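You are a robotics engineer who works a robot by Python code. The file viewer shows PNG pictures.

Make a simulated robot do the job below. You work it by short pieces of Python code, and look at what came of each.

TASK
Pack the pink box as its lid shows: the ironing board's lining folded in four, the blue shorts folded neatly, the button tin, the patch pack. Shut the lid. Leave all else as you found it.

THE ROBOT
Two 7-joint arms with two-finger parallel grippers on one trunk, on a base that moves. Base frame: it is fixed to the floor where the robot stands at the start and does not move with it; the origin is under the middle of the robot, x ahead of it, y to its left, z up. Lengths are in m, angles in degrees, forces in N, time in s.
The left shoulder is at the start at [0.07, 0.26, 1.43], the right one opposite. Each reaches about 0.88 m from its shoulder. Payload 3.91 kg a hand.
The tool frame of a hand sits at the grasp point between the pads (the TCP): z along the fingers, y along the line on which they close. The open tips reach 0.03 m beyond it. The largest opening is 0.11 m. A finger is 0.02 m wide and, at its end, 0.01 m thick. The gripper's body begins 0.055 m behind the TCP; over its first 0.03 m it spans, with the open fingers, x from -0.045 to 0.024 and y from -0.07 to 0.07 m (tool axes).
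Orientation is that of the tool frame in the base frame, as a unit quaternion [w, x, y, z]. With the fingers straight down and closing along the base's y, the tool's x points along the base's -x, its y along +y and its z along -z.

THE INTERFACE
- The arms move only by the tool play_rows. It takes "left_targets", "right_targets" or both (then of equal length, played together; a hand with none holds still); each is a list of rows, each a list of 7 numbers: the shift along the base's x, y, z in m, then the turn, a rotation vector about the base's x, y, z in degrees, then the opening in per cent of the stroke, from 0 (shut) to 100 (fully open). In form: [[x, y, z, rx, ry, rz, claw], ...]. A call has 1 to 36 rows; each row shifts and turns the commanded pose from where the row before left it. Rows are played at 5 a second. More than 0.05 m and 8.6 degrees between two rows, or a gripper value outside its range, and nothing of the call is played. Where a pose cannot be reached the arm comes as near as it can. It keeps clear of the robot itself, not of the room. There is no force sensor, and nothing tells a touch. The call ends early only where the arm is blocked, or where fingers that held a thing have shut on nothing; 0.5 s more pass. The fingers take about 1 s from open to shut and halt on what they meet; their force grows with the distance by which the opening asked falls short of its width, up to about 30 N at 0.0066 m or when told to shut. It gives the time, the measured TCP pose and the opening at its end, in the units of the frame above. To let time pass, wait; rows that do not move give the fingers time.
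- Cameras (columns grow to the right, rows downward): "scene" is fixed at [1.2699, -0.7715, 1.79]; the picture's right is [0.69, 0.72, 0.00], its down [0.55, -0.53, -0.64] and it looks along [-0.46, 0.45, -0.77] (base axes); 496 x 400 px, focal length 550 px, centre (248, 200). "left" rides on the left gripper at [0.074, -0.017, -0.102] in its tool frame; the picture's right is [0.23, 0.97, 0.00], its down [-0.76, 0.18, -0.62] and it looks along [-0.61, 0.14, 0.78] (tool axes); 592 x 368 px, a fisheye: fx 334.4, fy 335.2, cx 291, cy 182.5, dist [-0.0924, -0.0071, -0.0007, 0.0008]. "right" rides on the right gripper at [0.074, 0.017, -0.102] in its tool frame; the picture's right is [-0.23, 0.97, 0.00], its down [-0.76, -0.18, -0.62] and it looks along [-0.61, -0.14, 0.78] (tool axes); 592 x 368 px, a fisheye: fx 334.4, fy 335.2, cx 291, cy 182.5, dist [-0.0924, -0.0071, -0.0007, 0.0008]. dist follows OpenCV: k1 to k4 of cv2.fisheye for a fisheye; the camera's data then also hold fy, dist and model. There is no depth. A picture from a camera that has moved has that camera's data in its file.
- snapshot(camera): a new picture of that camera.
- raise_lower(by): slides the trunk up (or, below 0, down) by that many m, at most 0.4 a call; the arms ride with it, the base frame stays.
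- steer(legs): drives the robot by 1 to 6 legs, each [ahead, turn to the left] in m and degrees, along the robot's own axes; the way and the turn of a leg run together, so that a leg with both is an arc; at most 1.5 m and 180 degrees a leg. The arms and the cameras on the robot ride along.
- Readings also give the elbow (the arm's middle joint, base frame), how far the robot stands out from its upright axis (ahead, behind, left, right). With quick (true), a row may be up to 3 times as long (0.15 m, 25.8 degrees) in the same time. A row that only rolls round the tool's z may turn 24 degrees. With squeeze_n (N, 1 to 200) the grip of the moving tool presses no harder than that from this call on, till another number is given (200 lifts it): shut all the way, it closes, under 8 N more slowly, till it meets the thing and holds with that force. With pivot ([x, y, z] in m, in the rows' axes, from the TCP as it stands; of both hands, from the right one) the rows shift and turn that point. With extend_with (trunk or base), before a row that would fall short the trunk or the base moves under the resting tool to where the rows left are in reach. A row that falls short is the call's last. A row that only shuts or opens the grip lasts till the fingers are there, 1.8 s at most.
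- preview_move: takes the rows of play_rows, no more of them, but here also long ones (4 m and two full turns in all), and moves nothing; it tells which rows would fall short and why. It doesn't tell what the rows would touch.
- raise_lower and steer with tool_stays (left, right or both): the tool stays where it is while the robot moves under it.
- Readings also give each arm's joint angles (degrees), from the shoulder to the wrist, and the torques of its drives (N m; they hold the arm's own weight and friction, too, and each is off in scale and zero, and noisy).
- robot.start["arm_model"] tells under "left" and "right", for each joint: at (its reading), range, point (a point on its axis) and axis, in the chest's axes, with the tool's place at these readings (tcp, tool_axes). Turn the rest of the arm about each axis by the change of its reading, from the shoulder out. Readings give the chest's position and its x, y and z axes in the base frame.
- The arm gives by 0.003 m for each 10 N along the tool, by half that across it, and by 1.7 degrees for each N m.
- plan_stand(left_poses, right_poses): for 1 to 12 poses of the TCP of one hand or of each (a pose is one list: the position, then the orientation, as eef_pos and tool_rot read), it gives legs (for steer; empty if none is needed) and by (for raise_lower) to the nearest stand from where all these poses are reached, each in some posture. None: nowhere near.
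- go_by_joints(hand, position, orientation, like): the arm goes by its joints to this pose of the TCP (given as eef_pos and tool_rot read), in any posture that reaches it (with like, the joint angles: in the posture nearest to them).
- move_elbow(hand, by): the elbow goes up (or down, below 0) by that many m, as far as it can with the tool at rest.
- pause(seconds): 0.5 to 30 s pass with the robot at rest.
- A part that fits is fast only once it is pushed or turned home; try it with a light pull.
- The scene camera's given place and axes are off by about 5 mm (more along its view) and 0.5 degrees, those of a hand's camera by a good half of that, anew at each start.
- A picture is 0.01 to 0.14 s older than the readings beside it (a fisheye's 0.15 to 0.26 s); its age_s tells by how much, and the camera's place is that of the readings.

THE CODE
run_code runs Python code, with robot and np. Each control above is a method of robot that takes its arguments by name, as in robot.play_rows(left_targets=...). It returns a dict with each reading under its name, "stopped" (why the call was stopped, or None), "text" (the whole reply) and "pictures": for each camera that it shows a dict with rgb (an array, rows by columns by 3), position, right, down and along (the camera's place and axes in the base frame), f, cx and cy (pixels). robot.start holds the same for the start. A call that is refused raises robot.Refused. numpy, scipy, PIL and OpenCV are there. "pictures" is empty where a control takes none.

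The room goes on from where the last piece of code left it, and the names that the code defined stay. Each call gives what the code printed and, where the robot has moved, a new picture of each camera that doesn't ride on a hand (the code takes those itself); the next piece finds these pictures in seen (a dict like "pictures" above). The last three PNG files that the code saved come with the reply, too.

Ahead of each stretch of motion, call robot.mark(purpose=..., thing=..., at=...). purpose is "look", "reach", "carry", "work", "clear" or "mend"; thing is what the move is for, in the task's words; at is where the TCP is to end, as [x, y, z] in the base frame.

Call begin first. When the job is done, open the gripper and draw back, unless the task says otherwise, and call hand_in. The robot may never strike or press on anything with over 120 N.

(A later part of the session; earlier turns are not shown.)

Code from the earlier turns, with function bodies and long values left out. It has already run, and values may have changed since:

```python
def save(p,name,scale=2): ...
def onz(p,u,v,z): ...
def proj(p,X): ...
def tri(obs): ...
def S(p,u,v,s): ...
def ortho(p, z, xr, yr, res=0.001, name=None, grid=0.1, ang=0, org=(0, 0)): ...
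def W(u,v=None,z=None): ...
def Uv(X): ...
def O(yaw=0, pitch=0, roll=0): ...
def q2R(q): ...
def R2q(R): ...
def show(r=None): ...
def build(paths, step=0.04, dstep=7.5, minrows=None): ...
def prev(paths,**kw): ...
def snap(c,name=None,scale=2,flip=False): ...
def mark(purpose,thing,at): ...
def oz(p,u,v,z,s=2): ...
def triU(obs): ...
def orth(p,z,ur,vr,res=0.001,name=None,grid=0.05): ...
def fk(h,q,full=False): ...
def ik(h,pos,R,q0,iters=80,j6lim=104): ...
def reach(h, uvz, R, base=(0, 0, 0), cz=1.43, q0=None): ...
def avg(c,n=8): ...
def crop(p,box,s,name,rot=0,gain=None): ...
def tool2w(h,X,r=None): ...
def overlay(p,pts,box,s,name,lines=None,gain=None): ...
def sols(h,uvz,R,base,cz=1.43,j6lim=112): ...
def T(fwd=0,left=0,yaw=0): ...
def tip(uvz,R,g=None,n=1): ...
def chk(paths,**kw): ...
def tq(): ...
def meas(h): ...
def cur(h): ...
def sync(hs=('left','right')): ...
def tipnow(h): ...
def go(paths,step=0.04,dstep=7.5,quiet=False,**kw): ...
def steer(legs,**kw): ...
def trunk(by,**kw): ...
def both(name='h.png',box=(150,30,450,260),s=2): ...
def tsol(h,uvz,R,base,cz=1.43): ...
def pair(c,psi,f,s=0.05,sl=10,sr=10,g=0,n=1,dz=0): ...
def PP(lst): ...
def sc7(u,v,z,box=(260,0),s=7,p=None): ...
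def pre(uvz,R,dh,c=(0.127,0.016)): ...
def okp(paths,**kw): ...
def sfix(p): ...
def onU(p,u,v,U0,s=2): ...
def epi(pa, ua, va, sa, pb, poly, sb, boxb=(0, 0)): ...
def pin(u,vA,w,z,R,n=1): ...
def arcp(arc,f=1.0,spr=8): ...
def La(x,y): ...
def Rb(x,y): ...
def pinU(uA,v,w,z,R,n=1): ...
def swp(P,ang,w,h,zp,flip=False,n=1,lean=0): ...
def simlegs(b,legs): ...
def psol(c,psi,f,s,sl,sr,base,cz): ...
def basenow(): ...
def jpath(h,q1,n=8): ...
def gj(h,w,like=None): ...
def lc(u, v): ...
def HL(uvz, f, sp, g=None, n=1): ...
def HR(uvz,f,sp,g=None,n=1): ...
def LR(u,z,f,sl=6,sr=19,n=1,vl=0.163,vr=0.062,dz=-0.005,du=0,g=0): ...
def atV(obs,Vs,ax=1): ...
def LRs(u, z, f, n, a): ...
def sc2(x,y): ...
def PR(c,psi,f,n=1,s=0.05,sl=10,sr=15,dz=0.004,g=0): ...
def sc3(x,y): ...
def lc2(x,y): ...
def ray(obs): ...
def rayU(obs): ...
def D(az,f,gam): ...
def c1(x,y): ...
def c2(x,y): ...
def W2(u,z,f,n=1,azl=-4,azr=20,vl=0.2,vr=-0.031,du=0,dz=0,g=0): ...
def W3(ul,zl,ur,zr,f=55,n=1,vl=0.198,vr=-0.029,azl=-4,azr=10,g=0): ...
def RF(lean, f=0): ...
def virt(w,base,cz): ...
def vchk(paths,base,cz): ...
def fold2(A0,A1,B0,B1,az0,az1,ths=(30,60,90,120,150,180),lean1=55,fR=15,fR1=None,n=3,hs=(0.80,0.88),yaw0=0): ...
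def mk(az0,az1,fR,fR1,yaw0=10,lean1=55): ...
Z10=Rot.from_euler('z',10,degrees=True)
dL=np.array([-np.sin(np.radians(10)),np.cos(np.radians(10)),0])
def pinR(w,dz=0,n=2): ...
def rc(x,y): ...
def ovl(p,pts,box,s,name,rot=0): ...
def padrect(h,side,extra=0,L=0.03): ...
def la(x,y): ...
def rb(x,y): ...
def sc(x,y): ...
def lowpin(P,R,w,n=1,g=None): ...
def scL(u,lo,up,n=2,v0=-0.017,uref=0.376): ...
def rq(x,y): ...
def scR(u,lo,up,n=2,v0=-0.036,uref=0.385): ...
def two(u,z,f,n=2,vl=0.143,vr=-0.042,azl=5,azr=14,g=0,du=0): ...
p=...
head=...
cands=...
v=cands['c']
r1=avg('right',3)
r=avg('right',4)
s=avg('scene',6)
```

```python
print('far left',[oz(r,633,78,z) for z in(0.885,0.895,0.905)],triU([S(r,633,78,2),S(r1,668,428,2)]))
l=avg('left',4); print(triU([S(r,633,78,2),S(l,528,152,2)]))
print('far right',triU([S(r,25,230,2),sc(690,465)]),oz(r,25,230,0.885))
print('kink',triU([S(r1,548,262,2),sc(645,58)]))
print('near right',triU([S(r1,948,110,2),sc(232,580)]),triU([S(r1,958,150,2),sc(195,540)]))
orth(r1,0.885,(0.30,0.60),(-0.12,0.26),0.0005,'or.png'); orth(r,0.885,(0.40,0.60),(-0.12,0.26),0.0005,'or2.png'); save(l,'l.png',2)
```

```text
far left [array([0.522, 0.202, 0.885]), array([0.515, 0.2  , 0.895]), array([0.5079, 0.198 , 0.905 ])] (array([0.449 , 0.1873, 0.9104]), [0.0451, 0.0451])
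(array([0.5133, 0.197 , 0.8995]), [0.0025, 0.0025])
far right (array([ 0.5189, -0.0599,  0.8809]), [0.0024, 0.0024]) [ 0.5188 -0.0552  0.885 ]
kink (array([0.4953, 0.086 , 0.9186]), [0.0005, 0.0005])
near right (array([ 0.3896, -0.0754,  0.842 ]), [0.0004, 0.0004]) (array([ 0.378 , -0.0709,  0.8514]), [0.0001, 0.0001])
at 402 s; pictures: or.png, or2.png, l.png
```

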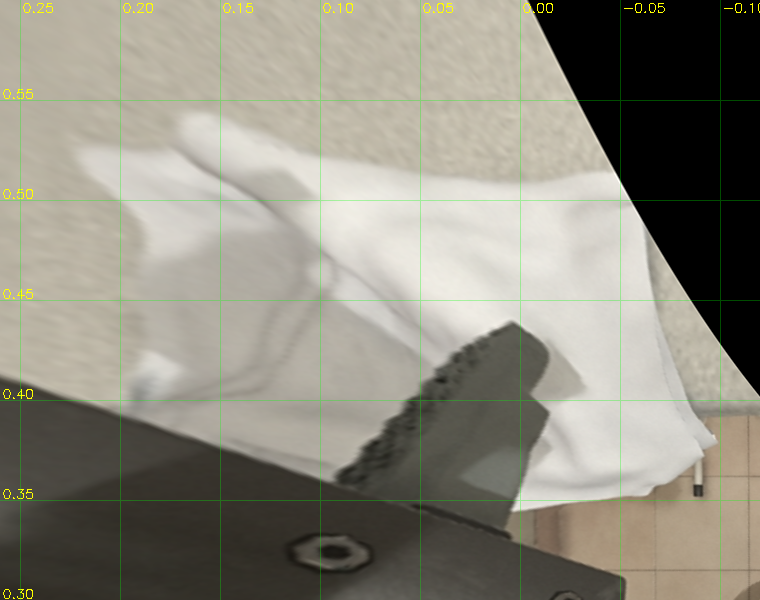

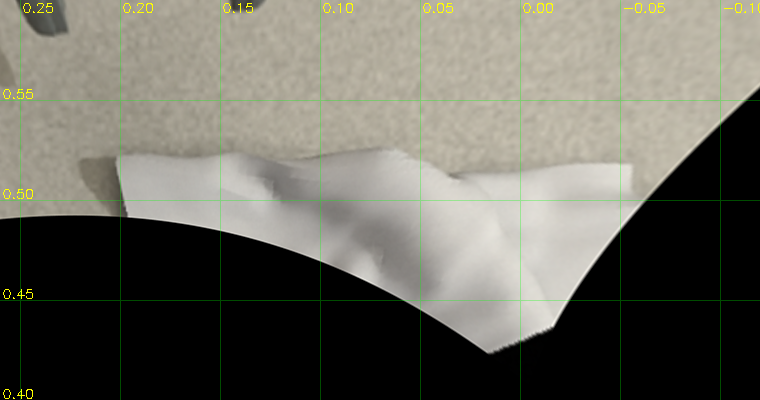

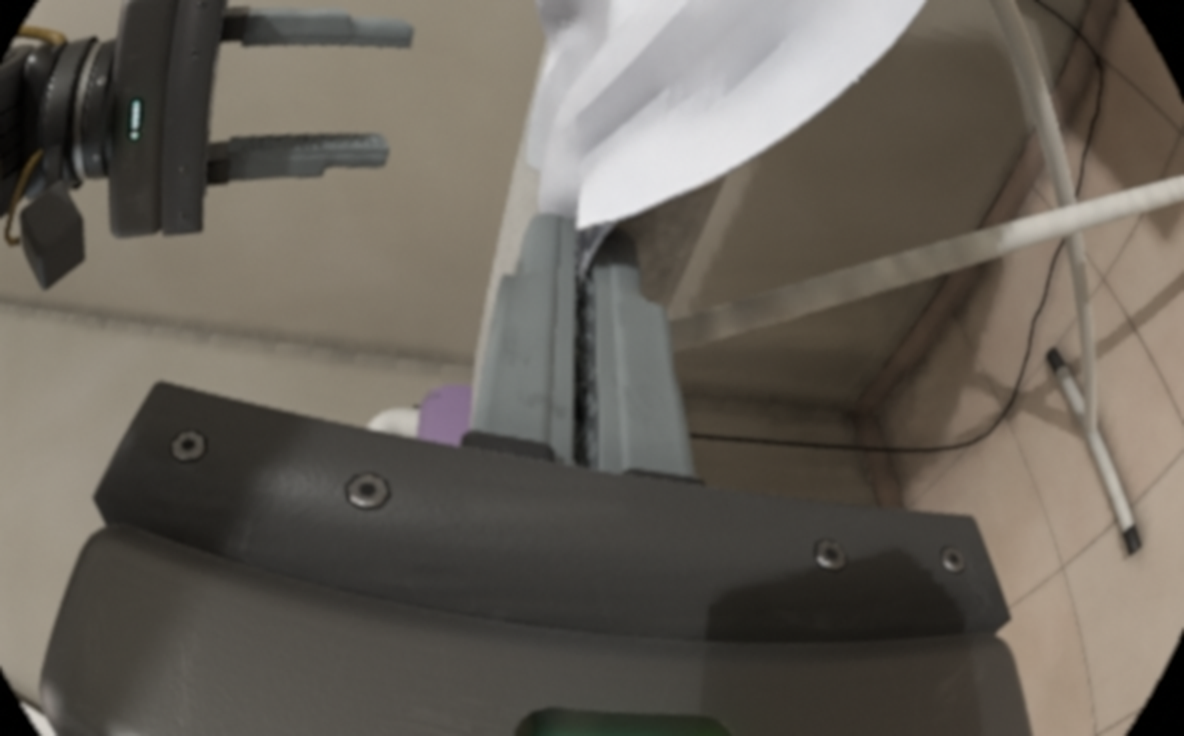

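```python
RR=Z10*RF(0,18); R0_=RF(0,16)
mark('work',"ironing board's lining",(0.50,0.085,0.915))
p={'right':[tip((0.492,0.088,0.94),R0_,22,2),tip((0.488,0.086,0.905),R0_,22,2),tip((0.490,0.086,0.8852),R0_,22,3),tip((0.512,0.086,0.8852),R0_,42,5),tip((0.514,0.088,0.92),R0_,42,2),tip((0.516,0.195,0.94),RF(0,19),36,3)]}
if chk(p):
    go(p)
    r=avg('right',4); s=avg('scene',6); sf=sfix(s); save(r,'r.png',2); crop(s,(250,0,360,75),10,'sc.png'); orth(r,0.89,(0.40,0.60),(-0.12,0.26),0.0005,'or2.png')
```

```text
18 rows: every row is in reach
t 406.3 stopped None base [-0.1504 -0.0833] 27.9 chest z 1.3392
  left UVz [0.3423 0.1377 0.897 ] ypr [ 98.    0.2 -84.8] w 0.0022 j [7.3, -0.9, -51.1, 79.8, 30.4, -3.6, 96.7] elb [-0.1342  0.1876  0.967 ]
  right UVz [0.5057 0.1957 0.9683] ypr [ 0.1 18.9 -0.5] w 0.0392 j [54.7, -19.6, -23.8, 35.7, 44.7, -79.4, 12.9] elb [ 0.2392 -0.0136  1.159 ]
  tips [0.3719 0.1418 0.8943] [0.5154 0.1954 0.9399] meas-cmd [array([-0.1, -1.1, -0.6]), array([-0.6,  0.7, -0.1])]
at 406 s; pictures: scene, r.png, sc.png, or2.png
```

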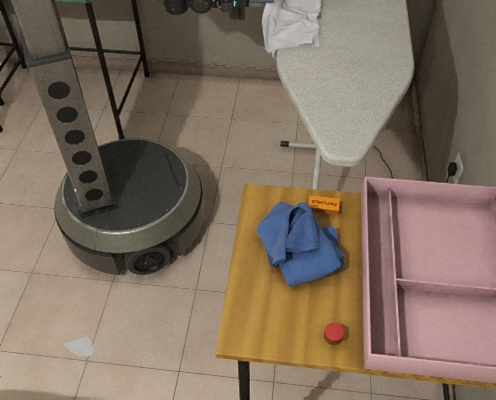

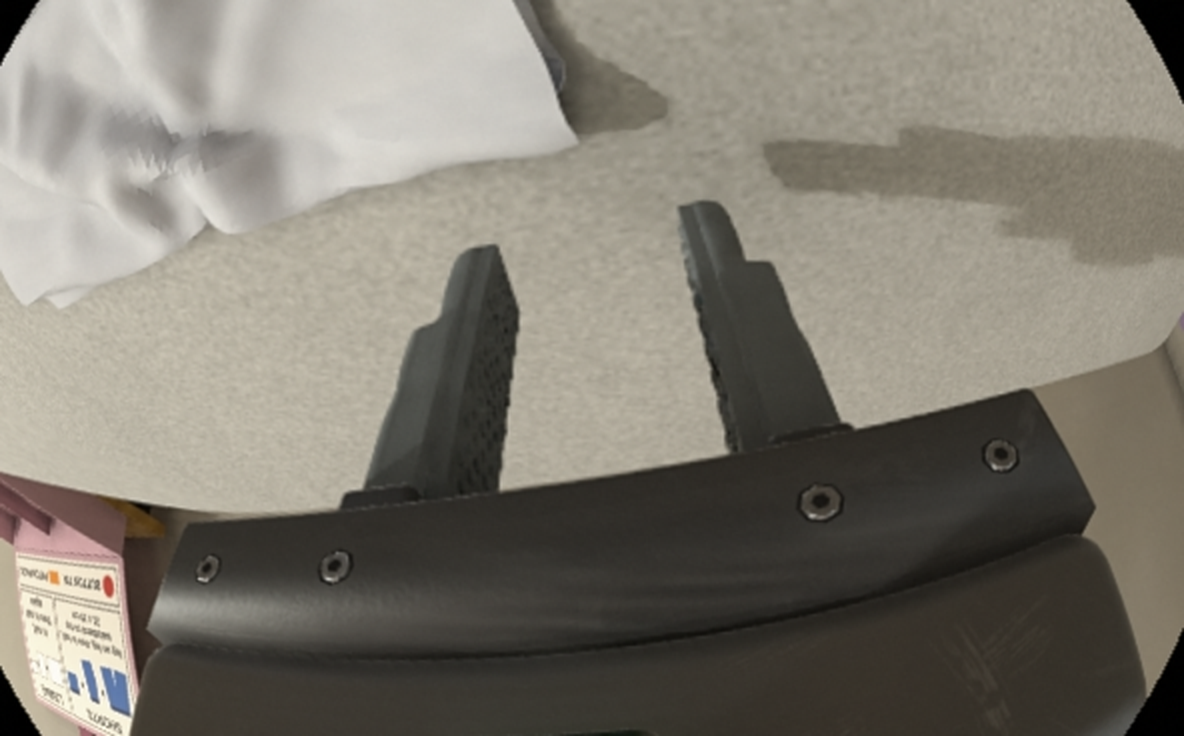

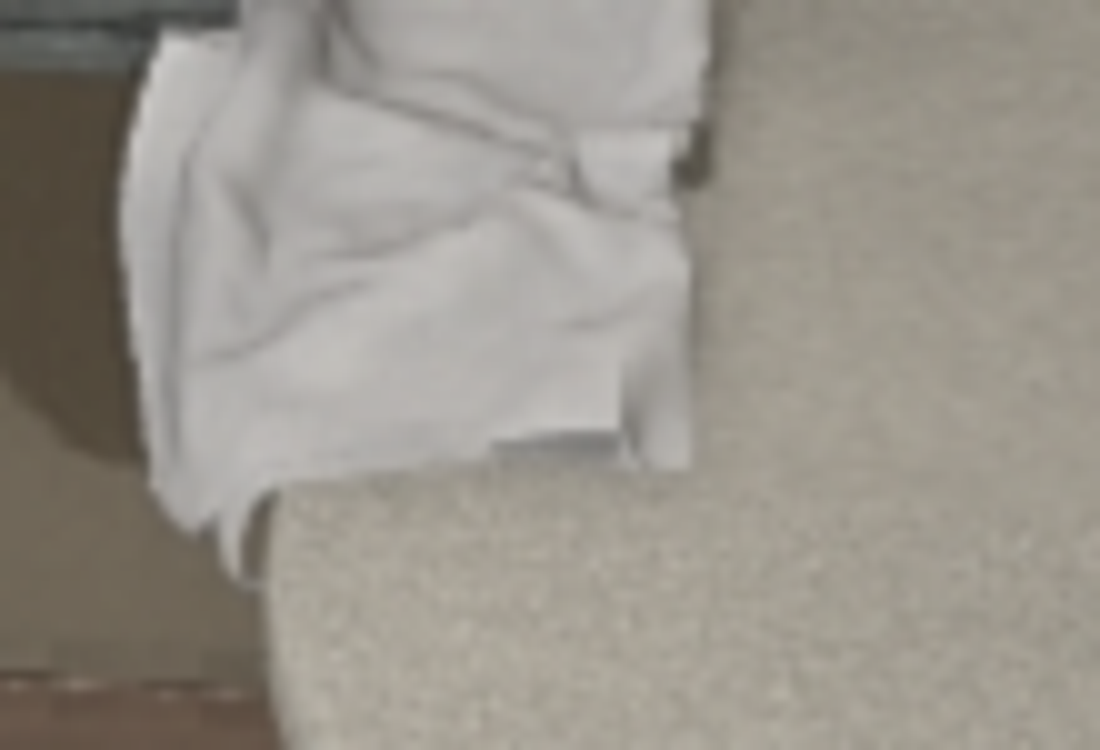

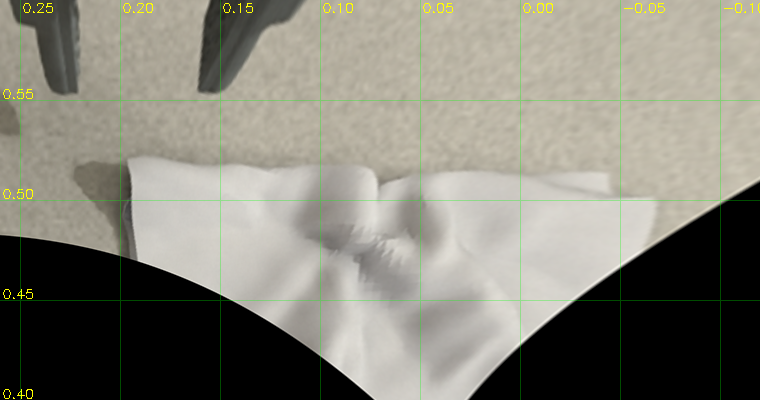

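```python
RR=Z10*RF(0,20); PB=np.array([0.513,0.1735,0.8840])
mark('work',"ironing board's lining",(0.505,0.17,0.915))
p={'right':[pinR(0.036,0.015,3),pinR(0.036,0,3),pinR(0.026,-0.0005),pinR(0.013,-0.0005,3),tip(PB+dL*0.003+[0,0,-0.0005],RR,0,3),tip(PB+dL*0.003,RR,0,3),tip(PB+[0.004,0.006,0.008],RR,0,2)]}
A0=(0.367,0.143,0.895);A1=(0.363,-0.030,0.896);B0=(0.517,0.18,0.892);B1=(0.517,-0.044,0.895)
L,R_=fold2(A0,A1,B0,B1,8,-7,fR=20,fR1=16,lean1=48,yaw0=10,ths=(25,55,90,120,150,180),n=4,hs=(0.86,0.95))
if chk({'right':p['right']+R_,'left':[(None,None,None)]*len(p['right'])+L}):
    go(p)
    r=avg('right',4); save(r,'r.png',2)
```

```text
Traceback (most recent call last):
  File "code218", line 7, in <module>
    if chk({'right':p['right']+R_,'left':[(None,None,None)]*len(p['right'])+L}):
       ~~~^^^^^^^^^^^^^^^^^^^^^^^^^^^^^^^^^^^^^^^^^^^^^^^^^^^^^^^^^^^^^^^^^^^^^
  File "code14", line 12, in chk
    r=robot.preview_move(**{h+'_targets':v for h,v in rows.items()})
Refused: the rows must be a list of 1 to 36 entries
at 406 s; pictures: none, as the robot has not moved
```

```python
def okp(paths,**kw):
    rows=build(paths,**kw); n=len(list(rows.values())[0])
    if n>36: rows=build({h:[w[:3] for w in v] for h,v in paths.items()},**kw)
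    if len(list(rows.values())[0])>36: rows=build({h:[w[:3] for w in v] for h,v in paths.items()},step=10,dstep=1000)
    t=robot.preview_move(**{h+'_targets':v for h,v in rows.items()})['text']
    return 'every row is in reach' in t,f'{n} rows: '+t
def chk(paths,**kw):
    ok,t=okp(paths,**kw); print(t[:700]); return ok
if chk({'right':p['right']+R_,'left':[(None,None,None)]*len(p['right'])+L}):
    go(p)
    r=avg('right',4); save(r,'r.png',2)
```

```text
48 rows: every row is in reach
t 410.6 stopped None base [-0.1504 -0.0833] 27.9 chest z 1.3382
  left UVz [0.3423 0.1381 0.8971] ypr [ 98.    0.2 -84.8] w 0.0022 j [7.3, -0.9, -51.1, 80.0, 30.4, -3.7, 96.6] elb [-0.1342  0.1876  0.966 ]
  right UVz [0.5063 0.1787 0.9207] ypr [10.5 19.6 -0.4] w 0.0022 j [47.0, -16.0, -21.9, 43.7, 36.2, -76.0, 8.0] elb [ 0.2314 -0.0435  1.113 ]
  tips [0.3719 0.1423 0.8944] [0.5162 0.1803 0.8924] meas-cmd [array([-0.1, -0.7, -0.5]), array([-0.6,  1. ,  0.5])]
at 411 s; pictures: scene, r.png
```

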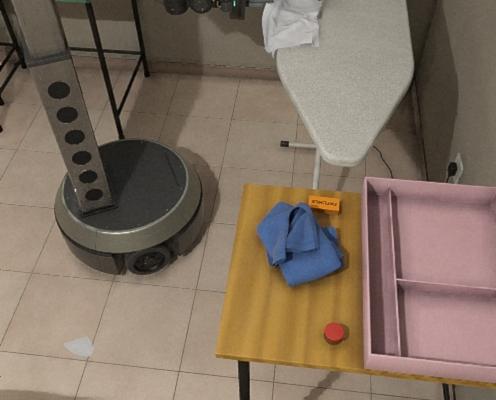

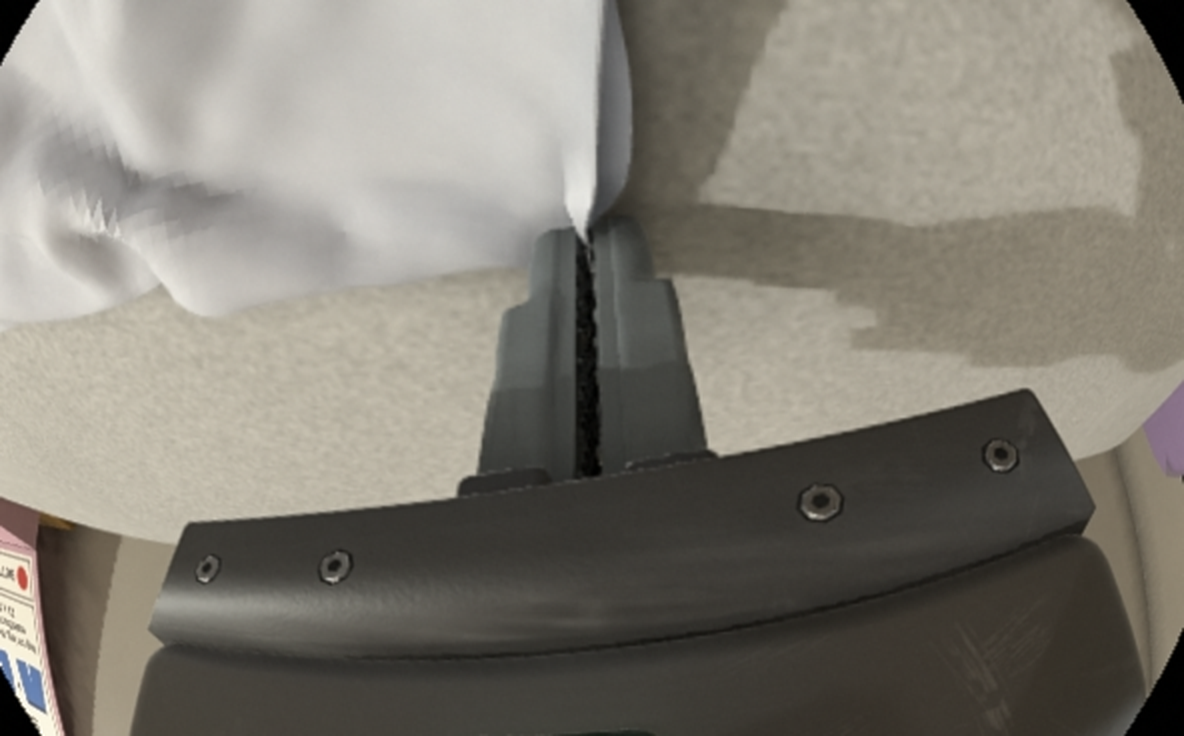

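```python
mark('work',"ironing board's lining",(0.333,-0.027,0.90))
L,R_=fold2(A0,A1,B0,B1,8,-7,fR=20,fR1=16,lean1=48,yaw0=10,ths=(25,55,90,120,150,170),n=4,hs=(0.86,0.95))
p={'left':L,'right':R_}
if chk(p):
    go(p)
    l=avg('left',4); r=avg('right',4); s=avg('scene',6); sf=sfix(s); save(l,'l.png',2); save(r,'r.png',2); crop(s,(250,0,360,75),10,'sc.png')
```

```text
28 rows: every row is in reach
t 418.8 stopped None base [-0.1504 -0.0833] 27.9 chest z 1.3388
  left UVz [ 0.3334 -0.0254  0.9123] ypr [-96.1   9.8  85.8] w 0.0022 j [27.0, -4.5, -100.0, 71.7, 55.7, -19.2, -50.3] elb [-0.0336  0.2056  1.002 ]
  right UVz [ 0.5118 -0.0602  0.9348] ypr [-1.2 11.5 45.3] w 0.0022 j [43.7, 50.8, -58.7, 88.2, -39.2, -3.7, 129.7] elb [ 0.3329 -0.4337  1.162 ]
  tips [ 0.3631 -0.029   0.9102] [ 0.5164 -0.039   0.9141] meas-cmd [array([ 0. , -1.7, -0.6]), array([-0.6,  1.6,  0.1])]
at 419 s; pictures: scene, l.png, r.png, sc.png
```

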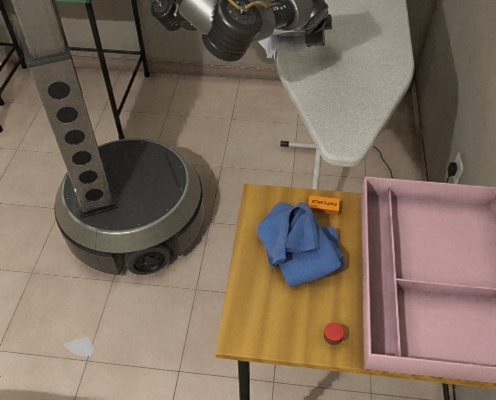

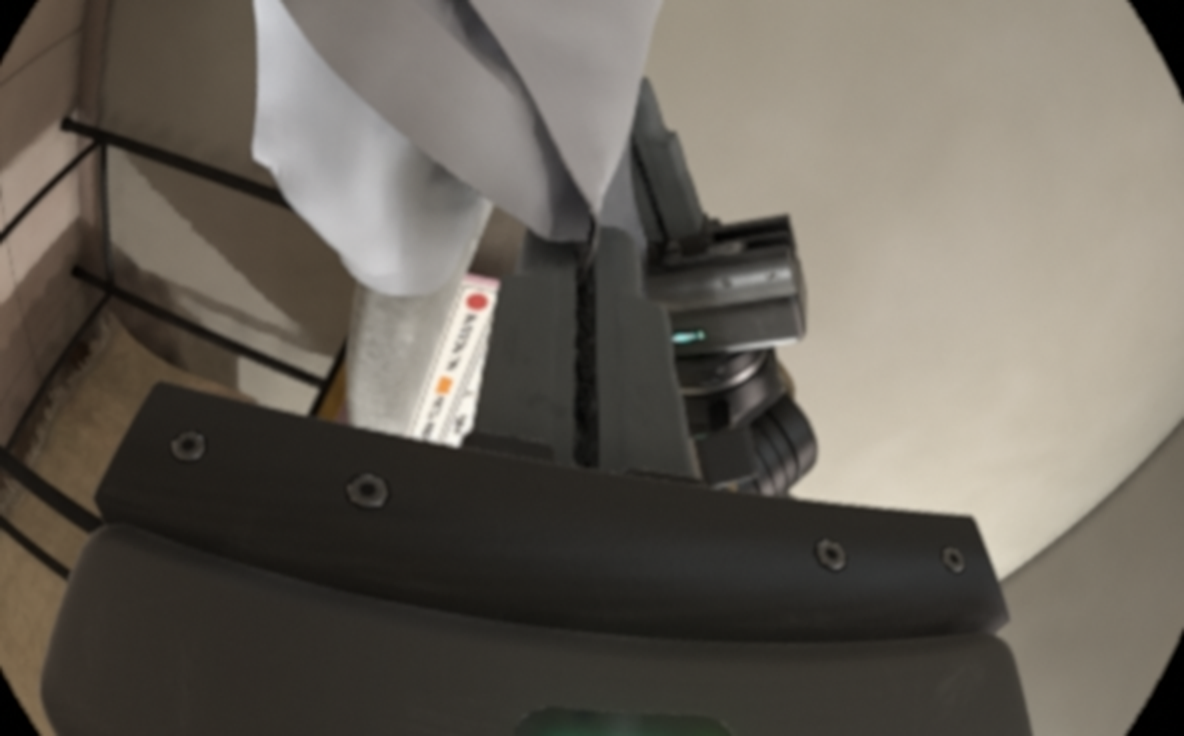

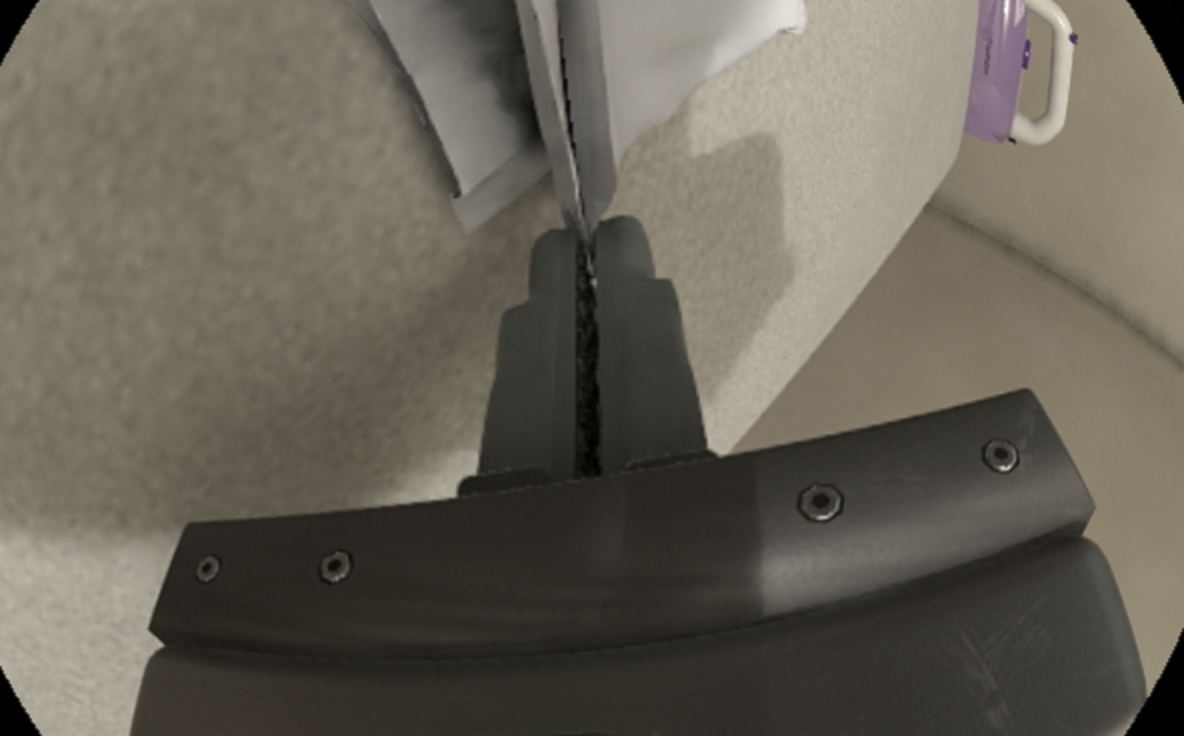

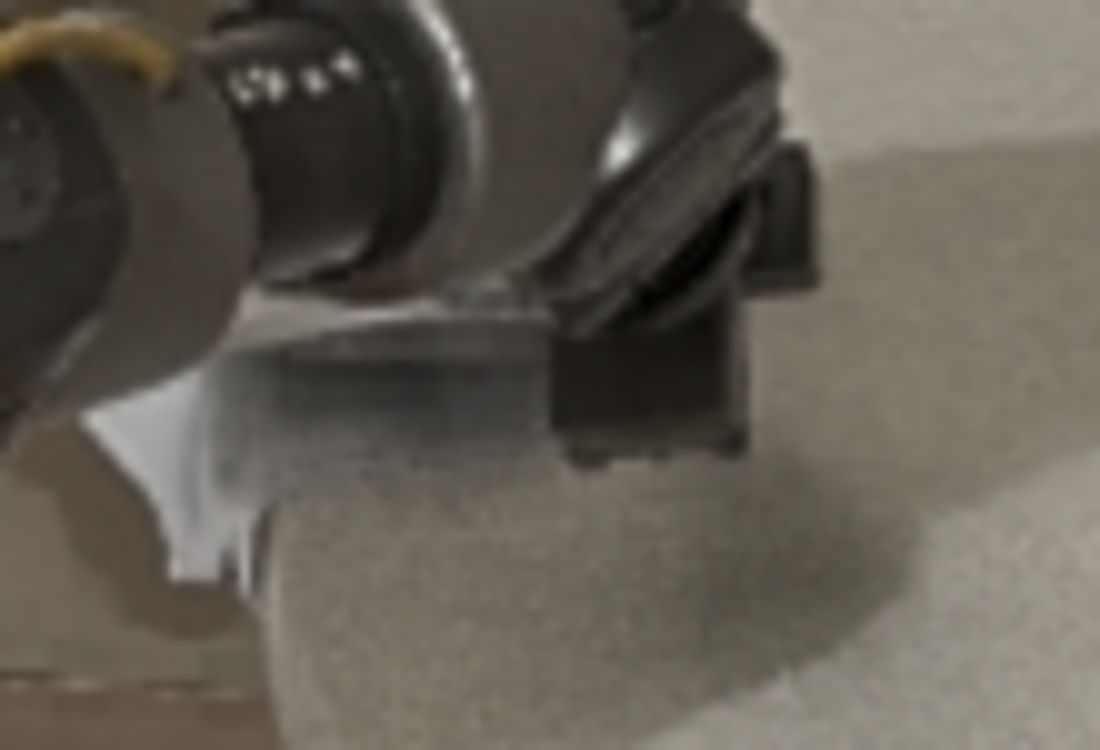

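```python
print(oz(r,470,232,0.882))
RLf=D(-7,86,-88); RRf=Z10*RF(48,15)
p={'left':[tip((0.358,-0.032,0.893),RLf,0,3),tip((0.358,-0.032,0.893),RLf,0,3),tip((0.358,-0.032,0.893),RLf,0,2),tip((0.358,-0.032,0.889),D(-7,84,-88),20,3),tip((0.352,-0.03,0.878),D(-7,80,-88),32,2),tip((0.318,-0.02,0.872),D(-7,80,-88),45,2)],
   'right':[tip((0.517,-0.047,0.896),RRf,0,3),tip((0.517,-0.047,0.901),RRf,18,3),tip((0.519,-0.066,0.906),RRf,22,2),tip((0.52,-0.09,0.93),Z10*RF(46,15),25,3),tip((0.515,-0.095,0.945),Z10*RF(44,15),25,2),tip((0.51,-0.095,0.96),Z10*RF(42,15),25,2)]}
p2={'left':[tip((0.32,0.03,0.90),D(-7,72,-90),60),tip((0.335,0.07,0.935),D(-8,58,-90),80)],
   'right':[tip((0.47,-0.085,0.98),D(60,50,0),40),tip((0.40,-0.065,0.975),D(30,56,90),70)]}
if chk({h:p[h]+p2[h] for h in p}):
    mark('work',"ironing board's lining",(0.33,-0.03,0.895)); go({h:p[h][:1] for h in p},quiet=True)
    mark('clear',"ironing board's lining",(0.29,-0.017,0.877)); go({h:p[h][1:] for h in p},quiet=True)
    mark('reach',"ironing board's lining",(0.38,-0.075,0.99)); go(p2)
    l=avg('left',4); r=avg('right',4); s=avg('scene',6); sf=sfix(s); save(l,'l.png',2); save(r,'r.png',2); crop(s,(250,0,360,75),10,'sc.png')
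```

```text
[ 0.5169 -0.0464  0.882 ]
35 rows: every row is in reach
t 428.0 stopped None base [-0.1504 -0.0833] 27.9 chest z 1.3384
  left UVz [0.3096 0.0732 0.9501] ypr [-98.    0.   58.1] w 0.0888 j [38.7, 13.9, -89.1, 105.6, 22.6, -59.1, -48.0] elb [-0.0284  0.3453  1.046 ]
  right UVz [ 0.3774 -0.0759  0.9911] ypr [119.9  -0.2 -56. ] w 0.077 j [7.4, 32.4, -52.5, 132.5, 62.2, -65.6, -95.6] elb [ 0.1745 -0.4104  1.011 ]
  tips [0.3349 0.0697 0.9343] [ 0.399  -0.0635  0.9743] meas-cmd [array([-0.2, -0.3, -0.8]), array([-1. ,  1.5, -0.7])]
at 428 s; pictures: scene, l.png, r.png, sc.png
```

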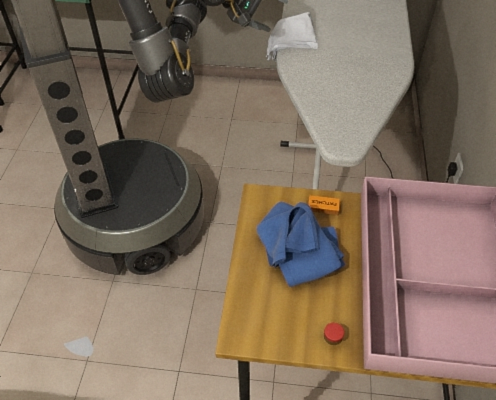

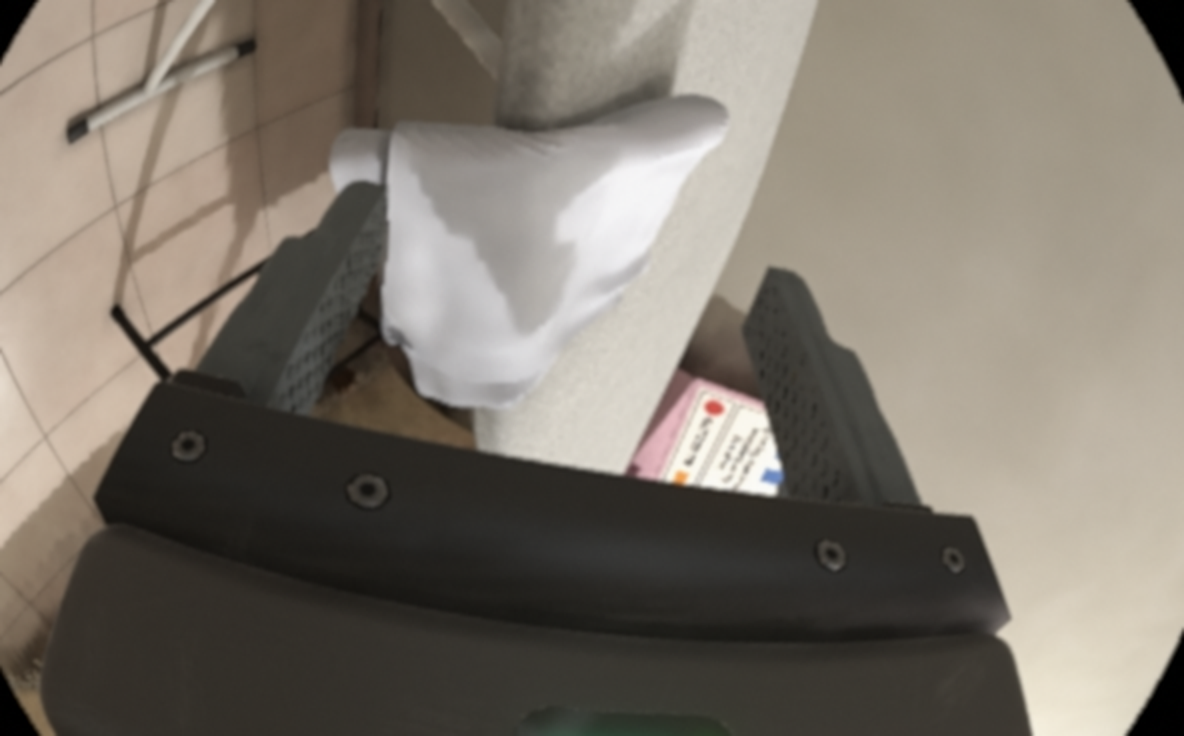

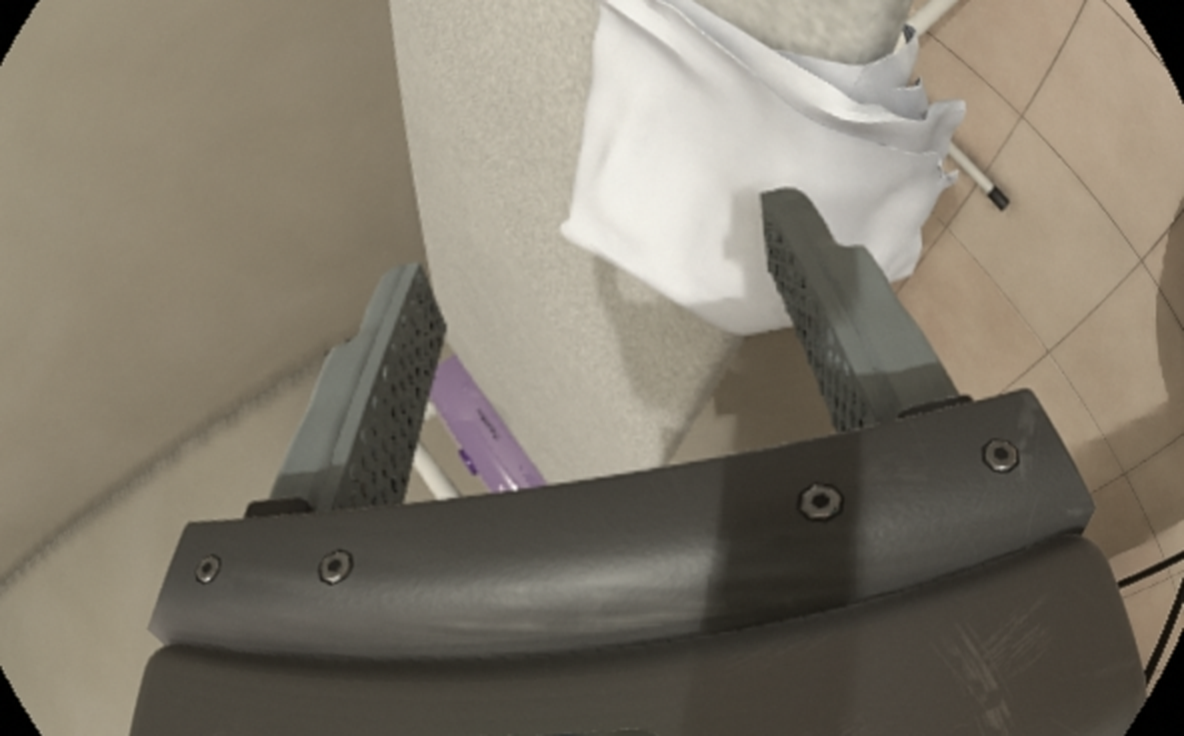

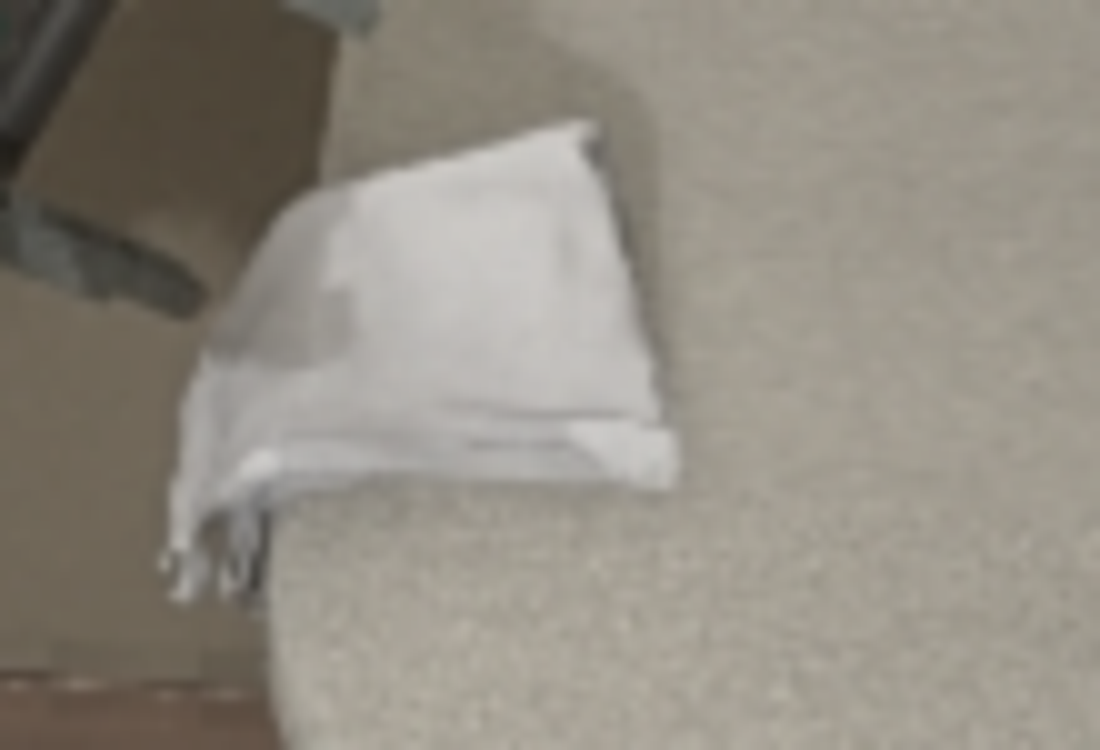

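```python
for a,b in[((912,28),(255,605)),((920,82),(230,592)),((963,102),(182,602)),((955,175),(163,565)),((563,232),(597,122))]:
    print(triU([S(r,*a,2),sc(*b)]))
print('far left',triU([S(r,563,232,2),S(l,727,112,2)]))
print('outer fold end',atV(S(l,398,125,2),[0.36,0.37,0.38],0),'inner',atV(S(l,338,135,2),[0.36,0.37,0.38],0))
print('fold at edge',triU([S(r,740,333,2),S(l,520,128,2)]))
l0,r0=l,r
RLs=D(-6,88,-90); RRs=D(16,88,90)
p={'left':[tip((0.325,0.05,0.89),D(-7,75,-90),100,2),tip((0.33,0.035,0.852),RLs,100,2)],
   'right':[tip((0.34,-0.068,0.93),D(26,70,90),90,2),tip((0.33,-0.064,0.856),RRs,100,2)]}
chk({'left':p['left']+[tip((0.41,0.03,0.852),RLs,100),tip((0.35,0.035,0.89),RLs,0)],'right':p['right']+[tip((0.415,-0.045,0.856),RRs,100),tip((0.365,-0.048,0.89),RRs,0)]})
```

```text
(array([ 0.3989, -0.105 ,  0.8559]), [0.0013, 0.0013])
(array([ 0.3912, -0.0852,  0.8463]), [0.0022, 0.0022])
(array([ 0.377 , -0.0889,  0.8434]), [0.0011, 0.0011])
(array([ 0.3686, -0.0555,  0.8318]), [0.0009, 0.0009])
(array([0.4828, 0.0557, 0.9146]), [0.0008, 0.0008])
far left (array([0.4859, 0.0599, 0.9125]), [0.0008, 0.0008])
outer fold end [[0.36, 0.067, 0.848], [0.37, 0.06, 0.838], [0.38, 0.054, 0.827]] inner [[0.36, 0.053, 0.816], [0.37, 0.046, 0.803], [0.38, 0.038, 0.79]]
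fold at edge (array([0.3971, 0.0623, 0.873 ]), [0.0023, 0.0023])
11 rows: every row is in reach
at 428 s; pictures: scene
```

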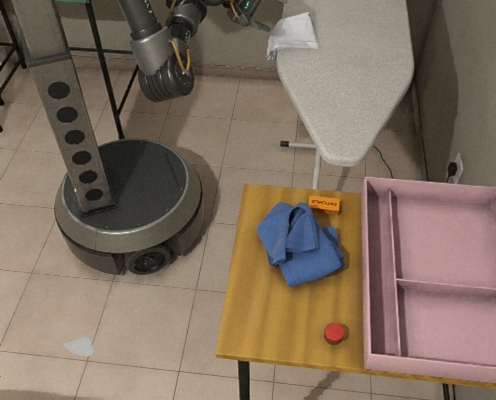

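```python
mark('reach',"ironing board's lining",(0.30,-0.07,0.856))
go(p)
l=avg('left',4); r=avg('right',4); crop(l,(160,0,440,220),5,'l.png',rot=90); crop(r,(180,0,460,220),5,'r.png',rot=-90)
```

```text
t 430.0 stopped None base [-0.1504 -0.0833] 27.9 chest z 1.3389
  left UVz [0.2999 0.0377 0.8525] ypr [-95.9  -0.3  88. ] w 0.1099 j [24.6, 1.2, -103.6, 64.3, 59.9, -9.7, -51.0] elb [-0.064   0.2333  0.991 ]
  right UVz [ 0.2997 -0.07    0.8572] ypr [106.   -0.3 -88.3] w 0.1095 j [-9.4, 13.6, -56.3, 89.8, 69.6, 4.6, -74.9] elb [ 0.0257 -0.3548  0.967 ]
  tips [0.3298 0.0346 0.8515] [ 0.3286 -0.0618  0.8563] meas-cmd [array([-0.2, -0.5, -0.5]), array([-1.4,  2.2,  0.2])]
at 430 s; pictures: scene, l.png, r.png
```

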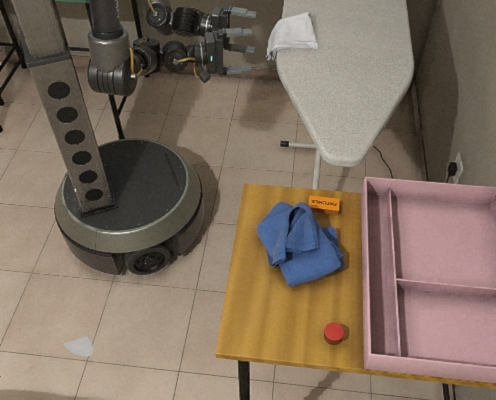

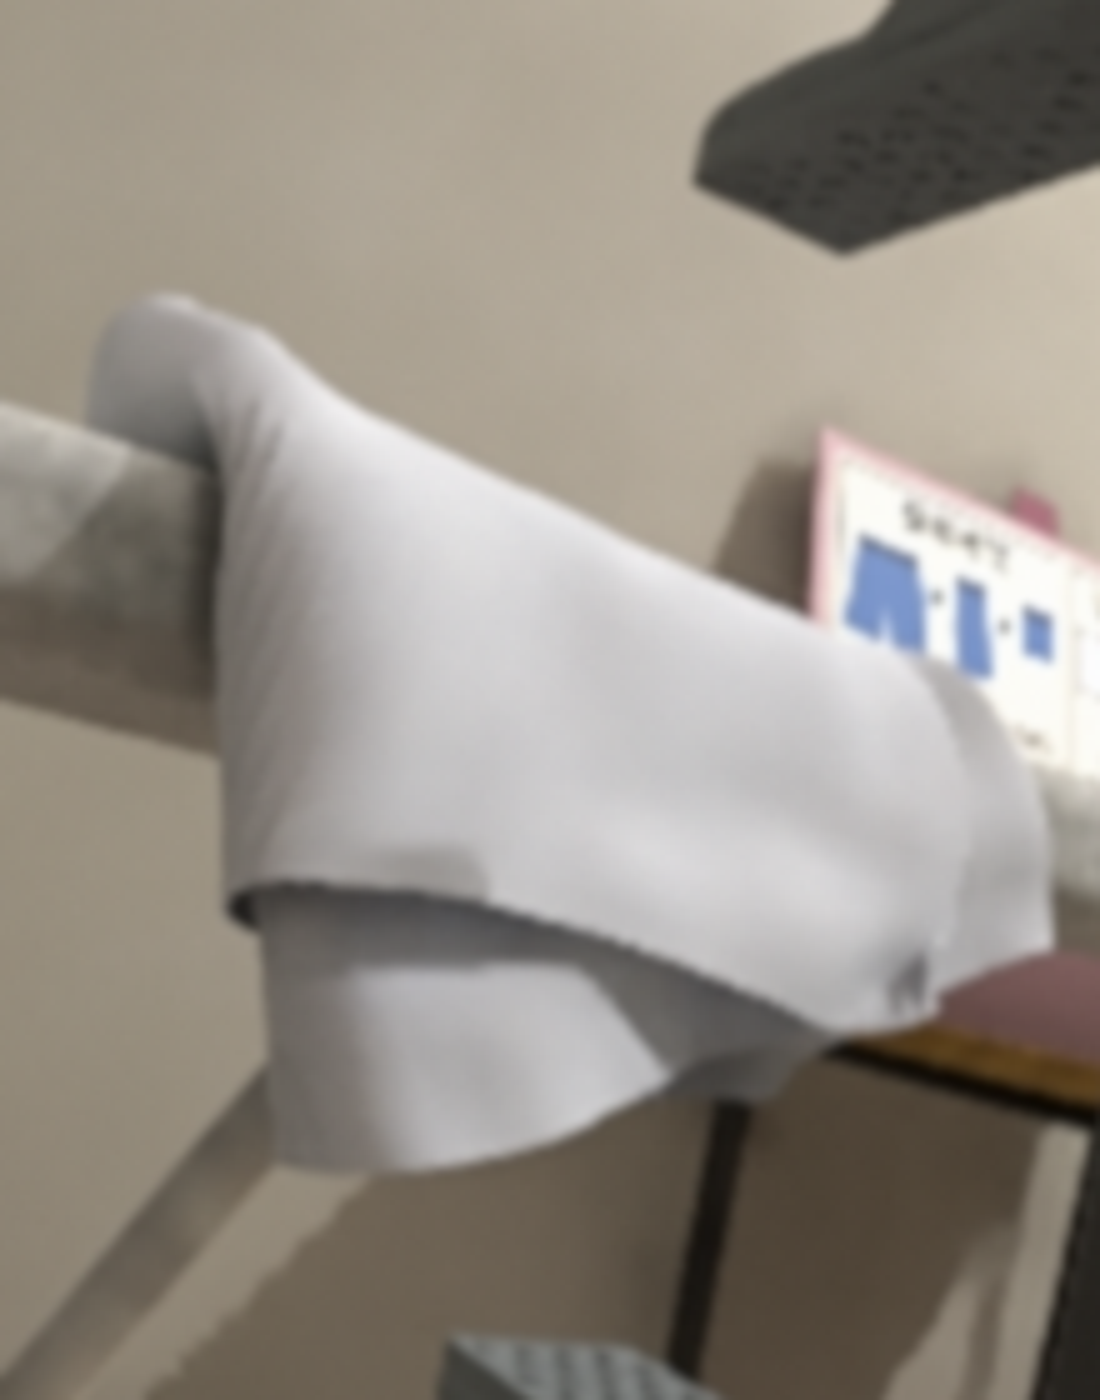

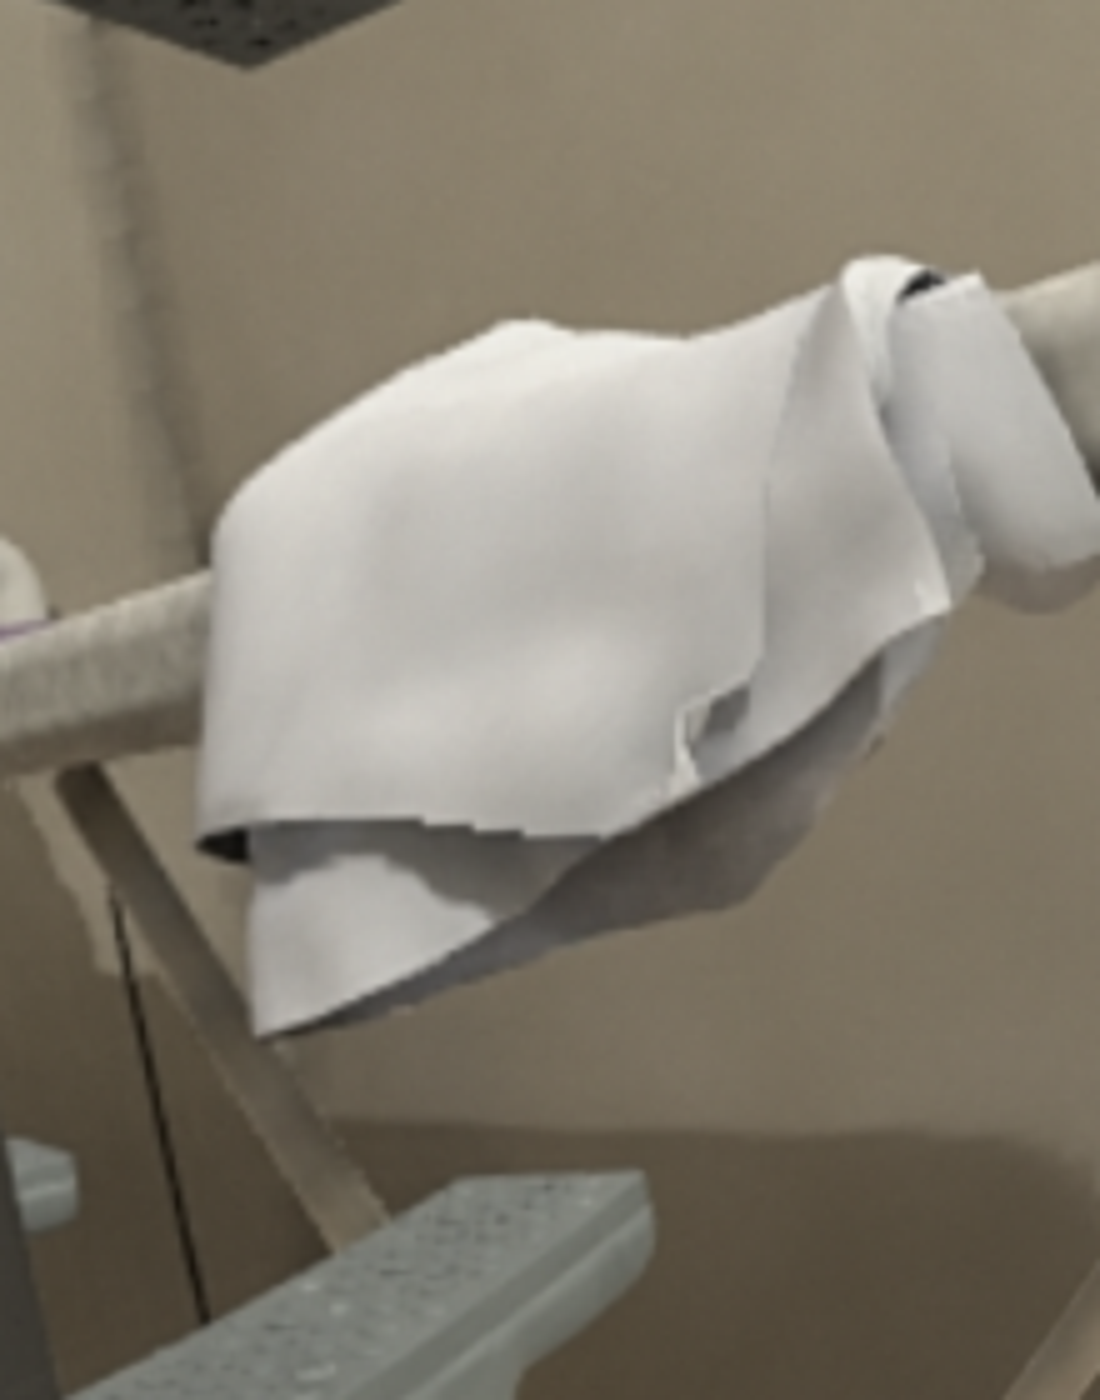

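```python
def lq(x,y): return (l,160+(1400-y)/5-0.5,x/5-0.5)
def rq(x,y): return (r,180+y/5-0.5,(1100-x)/5-0.5)
for nm,a,b in[('inner',(330,1168),(258,1035)),('outer',(260,885),(197,843)),('L3 mid',(668,1078),(497,922)),('L2 low',(770,1098),(735,903)),('L4 low',(835,1033),(605,838)),('L3 corner',(1052,945),(947,608))]:
    print(nm,triU([lq(*a),rq(*b)]))
RLs=D(-12,88,-90); RRs=D(18,88,90)
def sL(u,lo,up,n=2): return tip((u,0.036-(u-0.365)*0.08,(lo+up)/2),RLs,min(100,(up-lo)/0.11*100),n)
def sR(u,lo,up,n=2): return tip((u,-0.040+(u-0.365)*0.08,(lo+up)/2),RRs,min(100,(up-lo)/0.11*100),n)
p={'left':[sL(0.35,0.795,0.905),sL(0.418,0.795,0.905,3),sL(0.416,0.806,0.916),sL(0.394,0.822,0.925,3),sL(0.377,0.843,0.925,3),sL(0.369,0.872,0.92,3)],
   'right':[sR(0.35,0.803,0.913),sR(0.412,0.803,0.913),sR(0.412,0.816,0.92),sR(0.398,0.832,0.925),sR(0.383,0.850,0.925),sR(0.374,0.872,0.92)]}
chk(p)
```

```text
inner (array([0.3705, 0.0393, 0.7993]), [0.0012, 0.0012])
outer (array([0.3749, 0.052 , 0.8297]), [0.0006, 0.0006])
L3 mid (array([ 0.3768, -0.0105,  0.8142]), [0.0011, 0.0011])
L2 low (array([ 0.3904, -0.0403,  0.8112]), [0.0009, 0.0009])
L4 low (array([ 0.3736, -0.0349,  0.8239]), [0.0008, 0.0008])
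L3 corner (array([ 0.3806, -0.0843,  0.8421]), [0.0007, 0.0007])
16 rows: every row is in reach
at 430 s; pictures: scene
```

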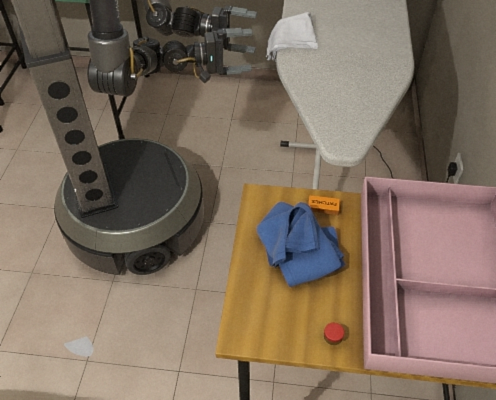

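```python
p={'left':[sL(0.355,0.792,0.902),sL(0.385,0.793,0.903,2),sL(0.422,0.797,0.907,2),sL(0.402,0.809,0.919,3),sL(0.383,0.824,0.925,3),sL(0.369,0.845,0.925,3),sL(0.363,0.874,0.915,3)],
   'right':[sR(0.355,0.803,0.913),sR(0.395,0.804,0.914),sR(0.433,0.807,0.917),sR(0.409,0.817,0.922),sR(0.390,0.831,0.925),sR(0.377,0.850,0.925),sR(0.372,0.874,0.915)]}
mark('reach',"ironing board's lining",(0.343,-0.049,0.895))
if chk(p):
    go(p)
    l=avg('left',4); r=avg('right',4); s=avg('scene',6); sf=sfix(s); crop(l,(160,20,440,260),4,'l.png',rot=90); crop(r,(180,20,460,260),4,'r.png',rot=-90); crop(s,(250,0,360,75),10,'sc.png')
```

```text
18 rows: every row is in reach
t 434.0 stopped None base [-0.1504 -0.0833] 27.9 chest z 1.3384
  left UVz [0.3334 0.0423 0.8953] ypr [-102.1   -0.    88. ] w 0.0414 j [32.6, 4.7, -103.8, 73.2, 52.2, -13.0, -49.4] elb [-0.0325  0.2761  1.015 ]
  right UVz [ 0.3422 -0.0465  0.8959] ypr [108.   -0.3 -88.2] w 0.0407 j [-4.5, 15.8, -55.5, 96.6, 65.8, -2.8, -80.0] elb [ 0.0611 -0.3529  0.967 ]
  tips [0.3627 0.036  0.8943] [ 0.3707 -0.0372  0.895 ] meas-cmd [array([-0.3, -0.1, -0.2]), array([-1.3,  2.2,  0.4])]
at 434 s; pictures: scene, l.png, r.png, sc.png
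```

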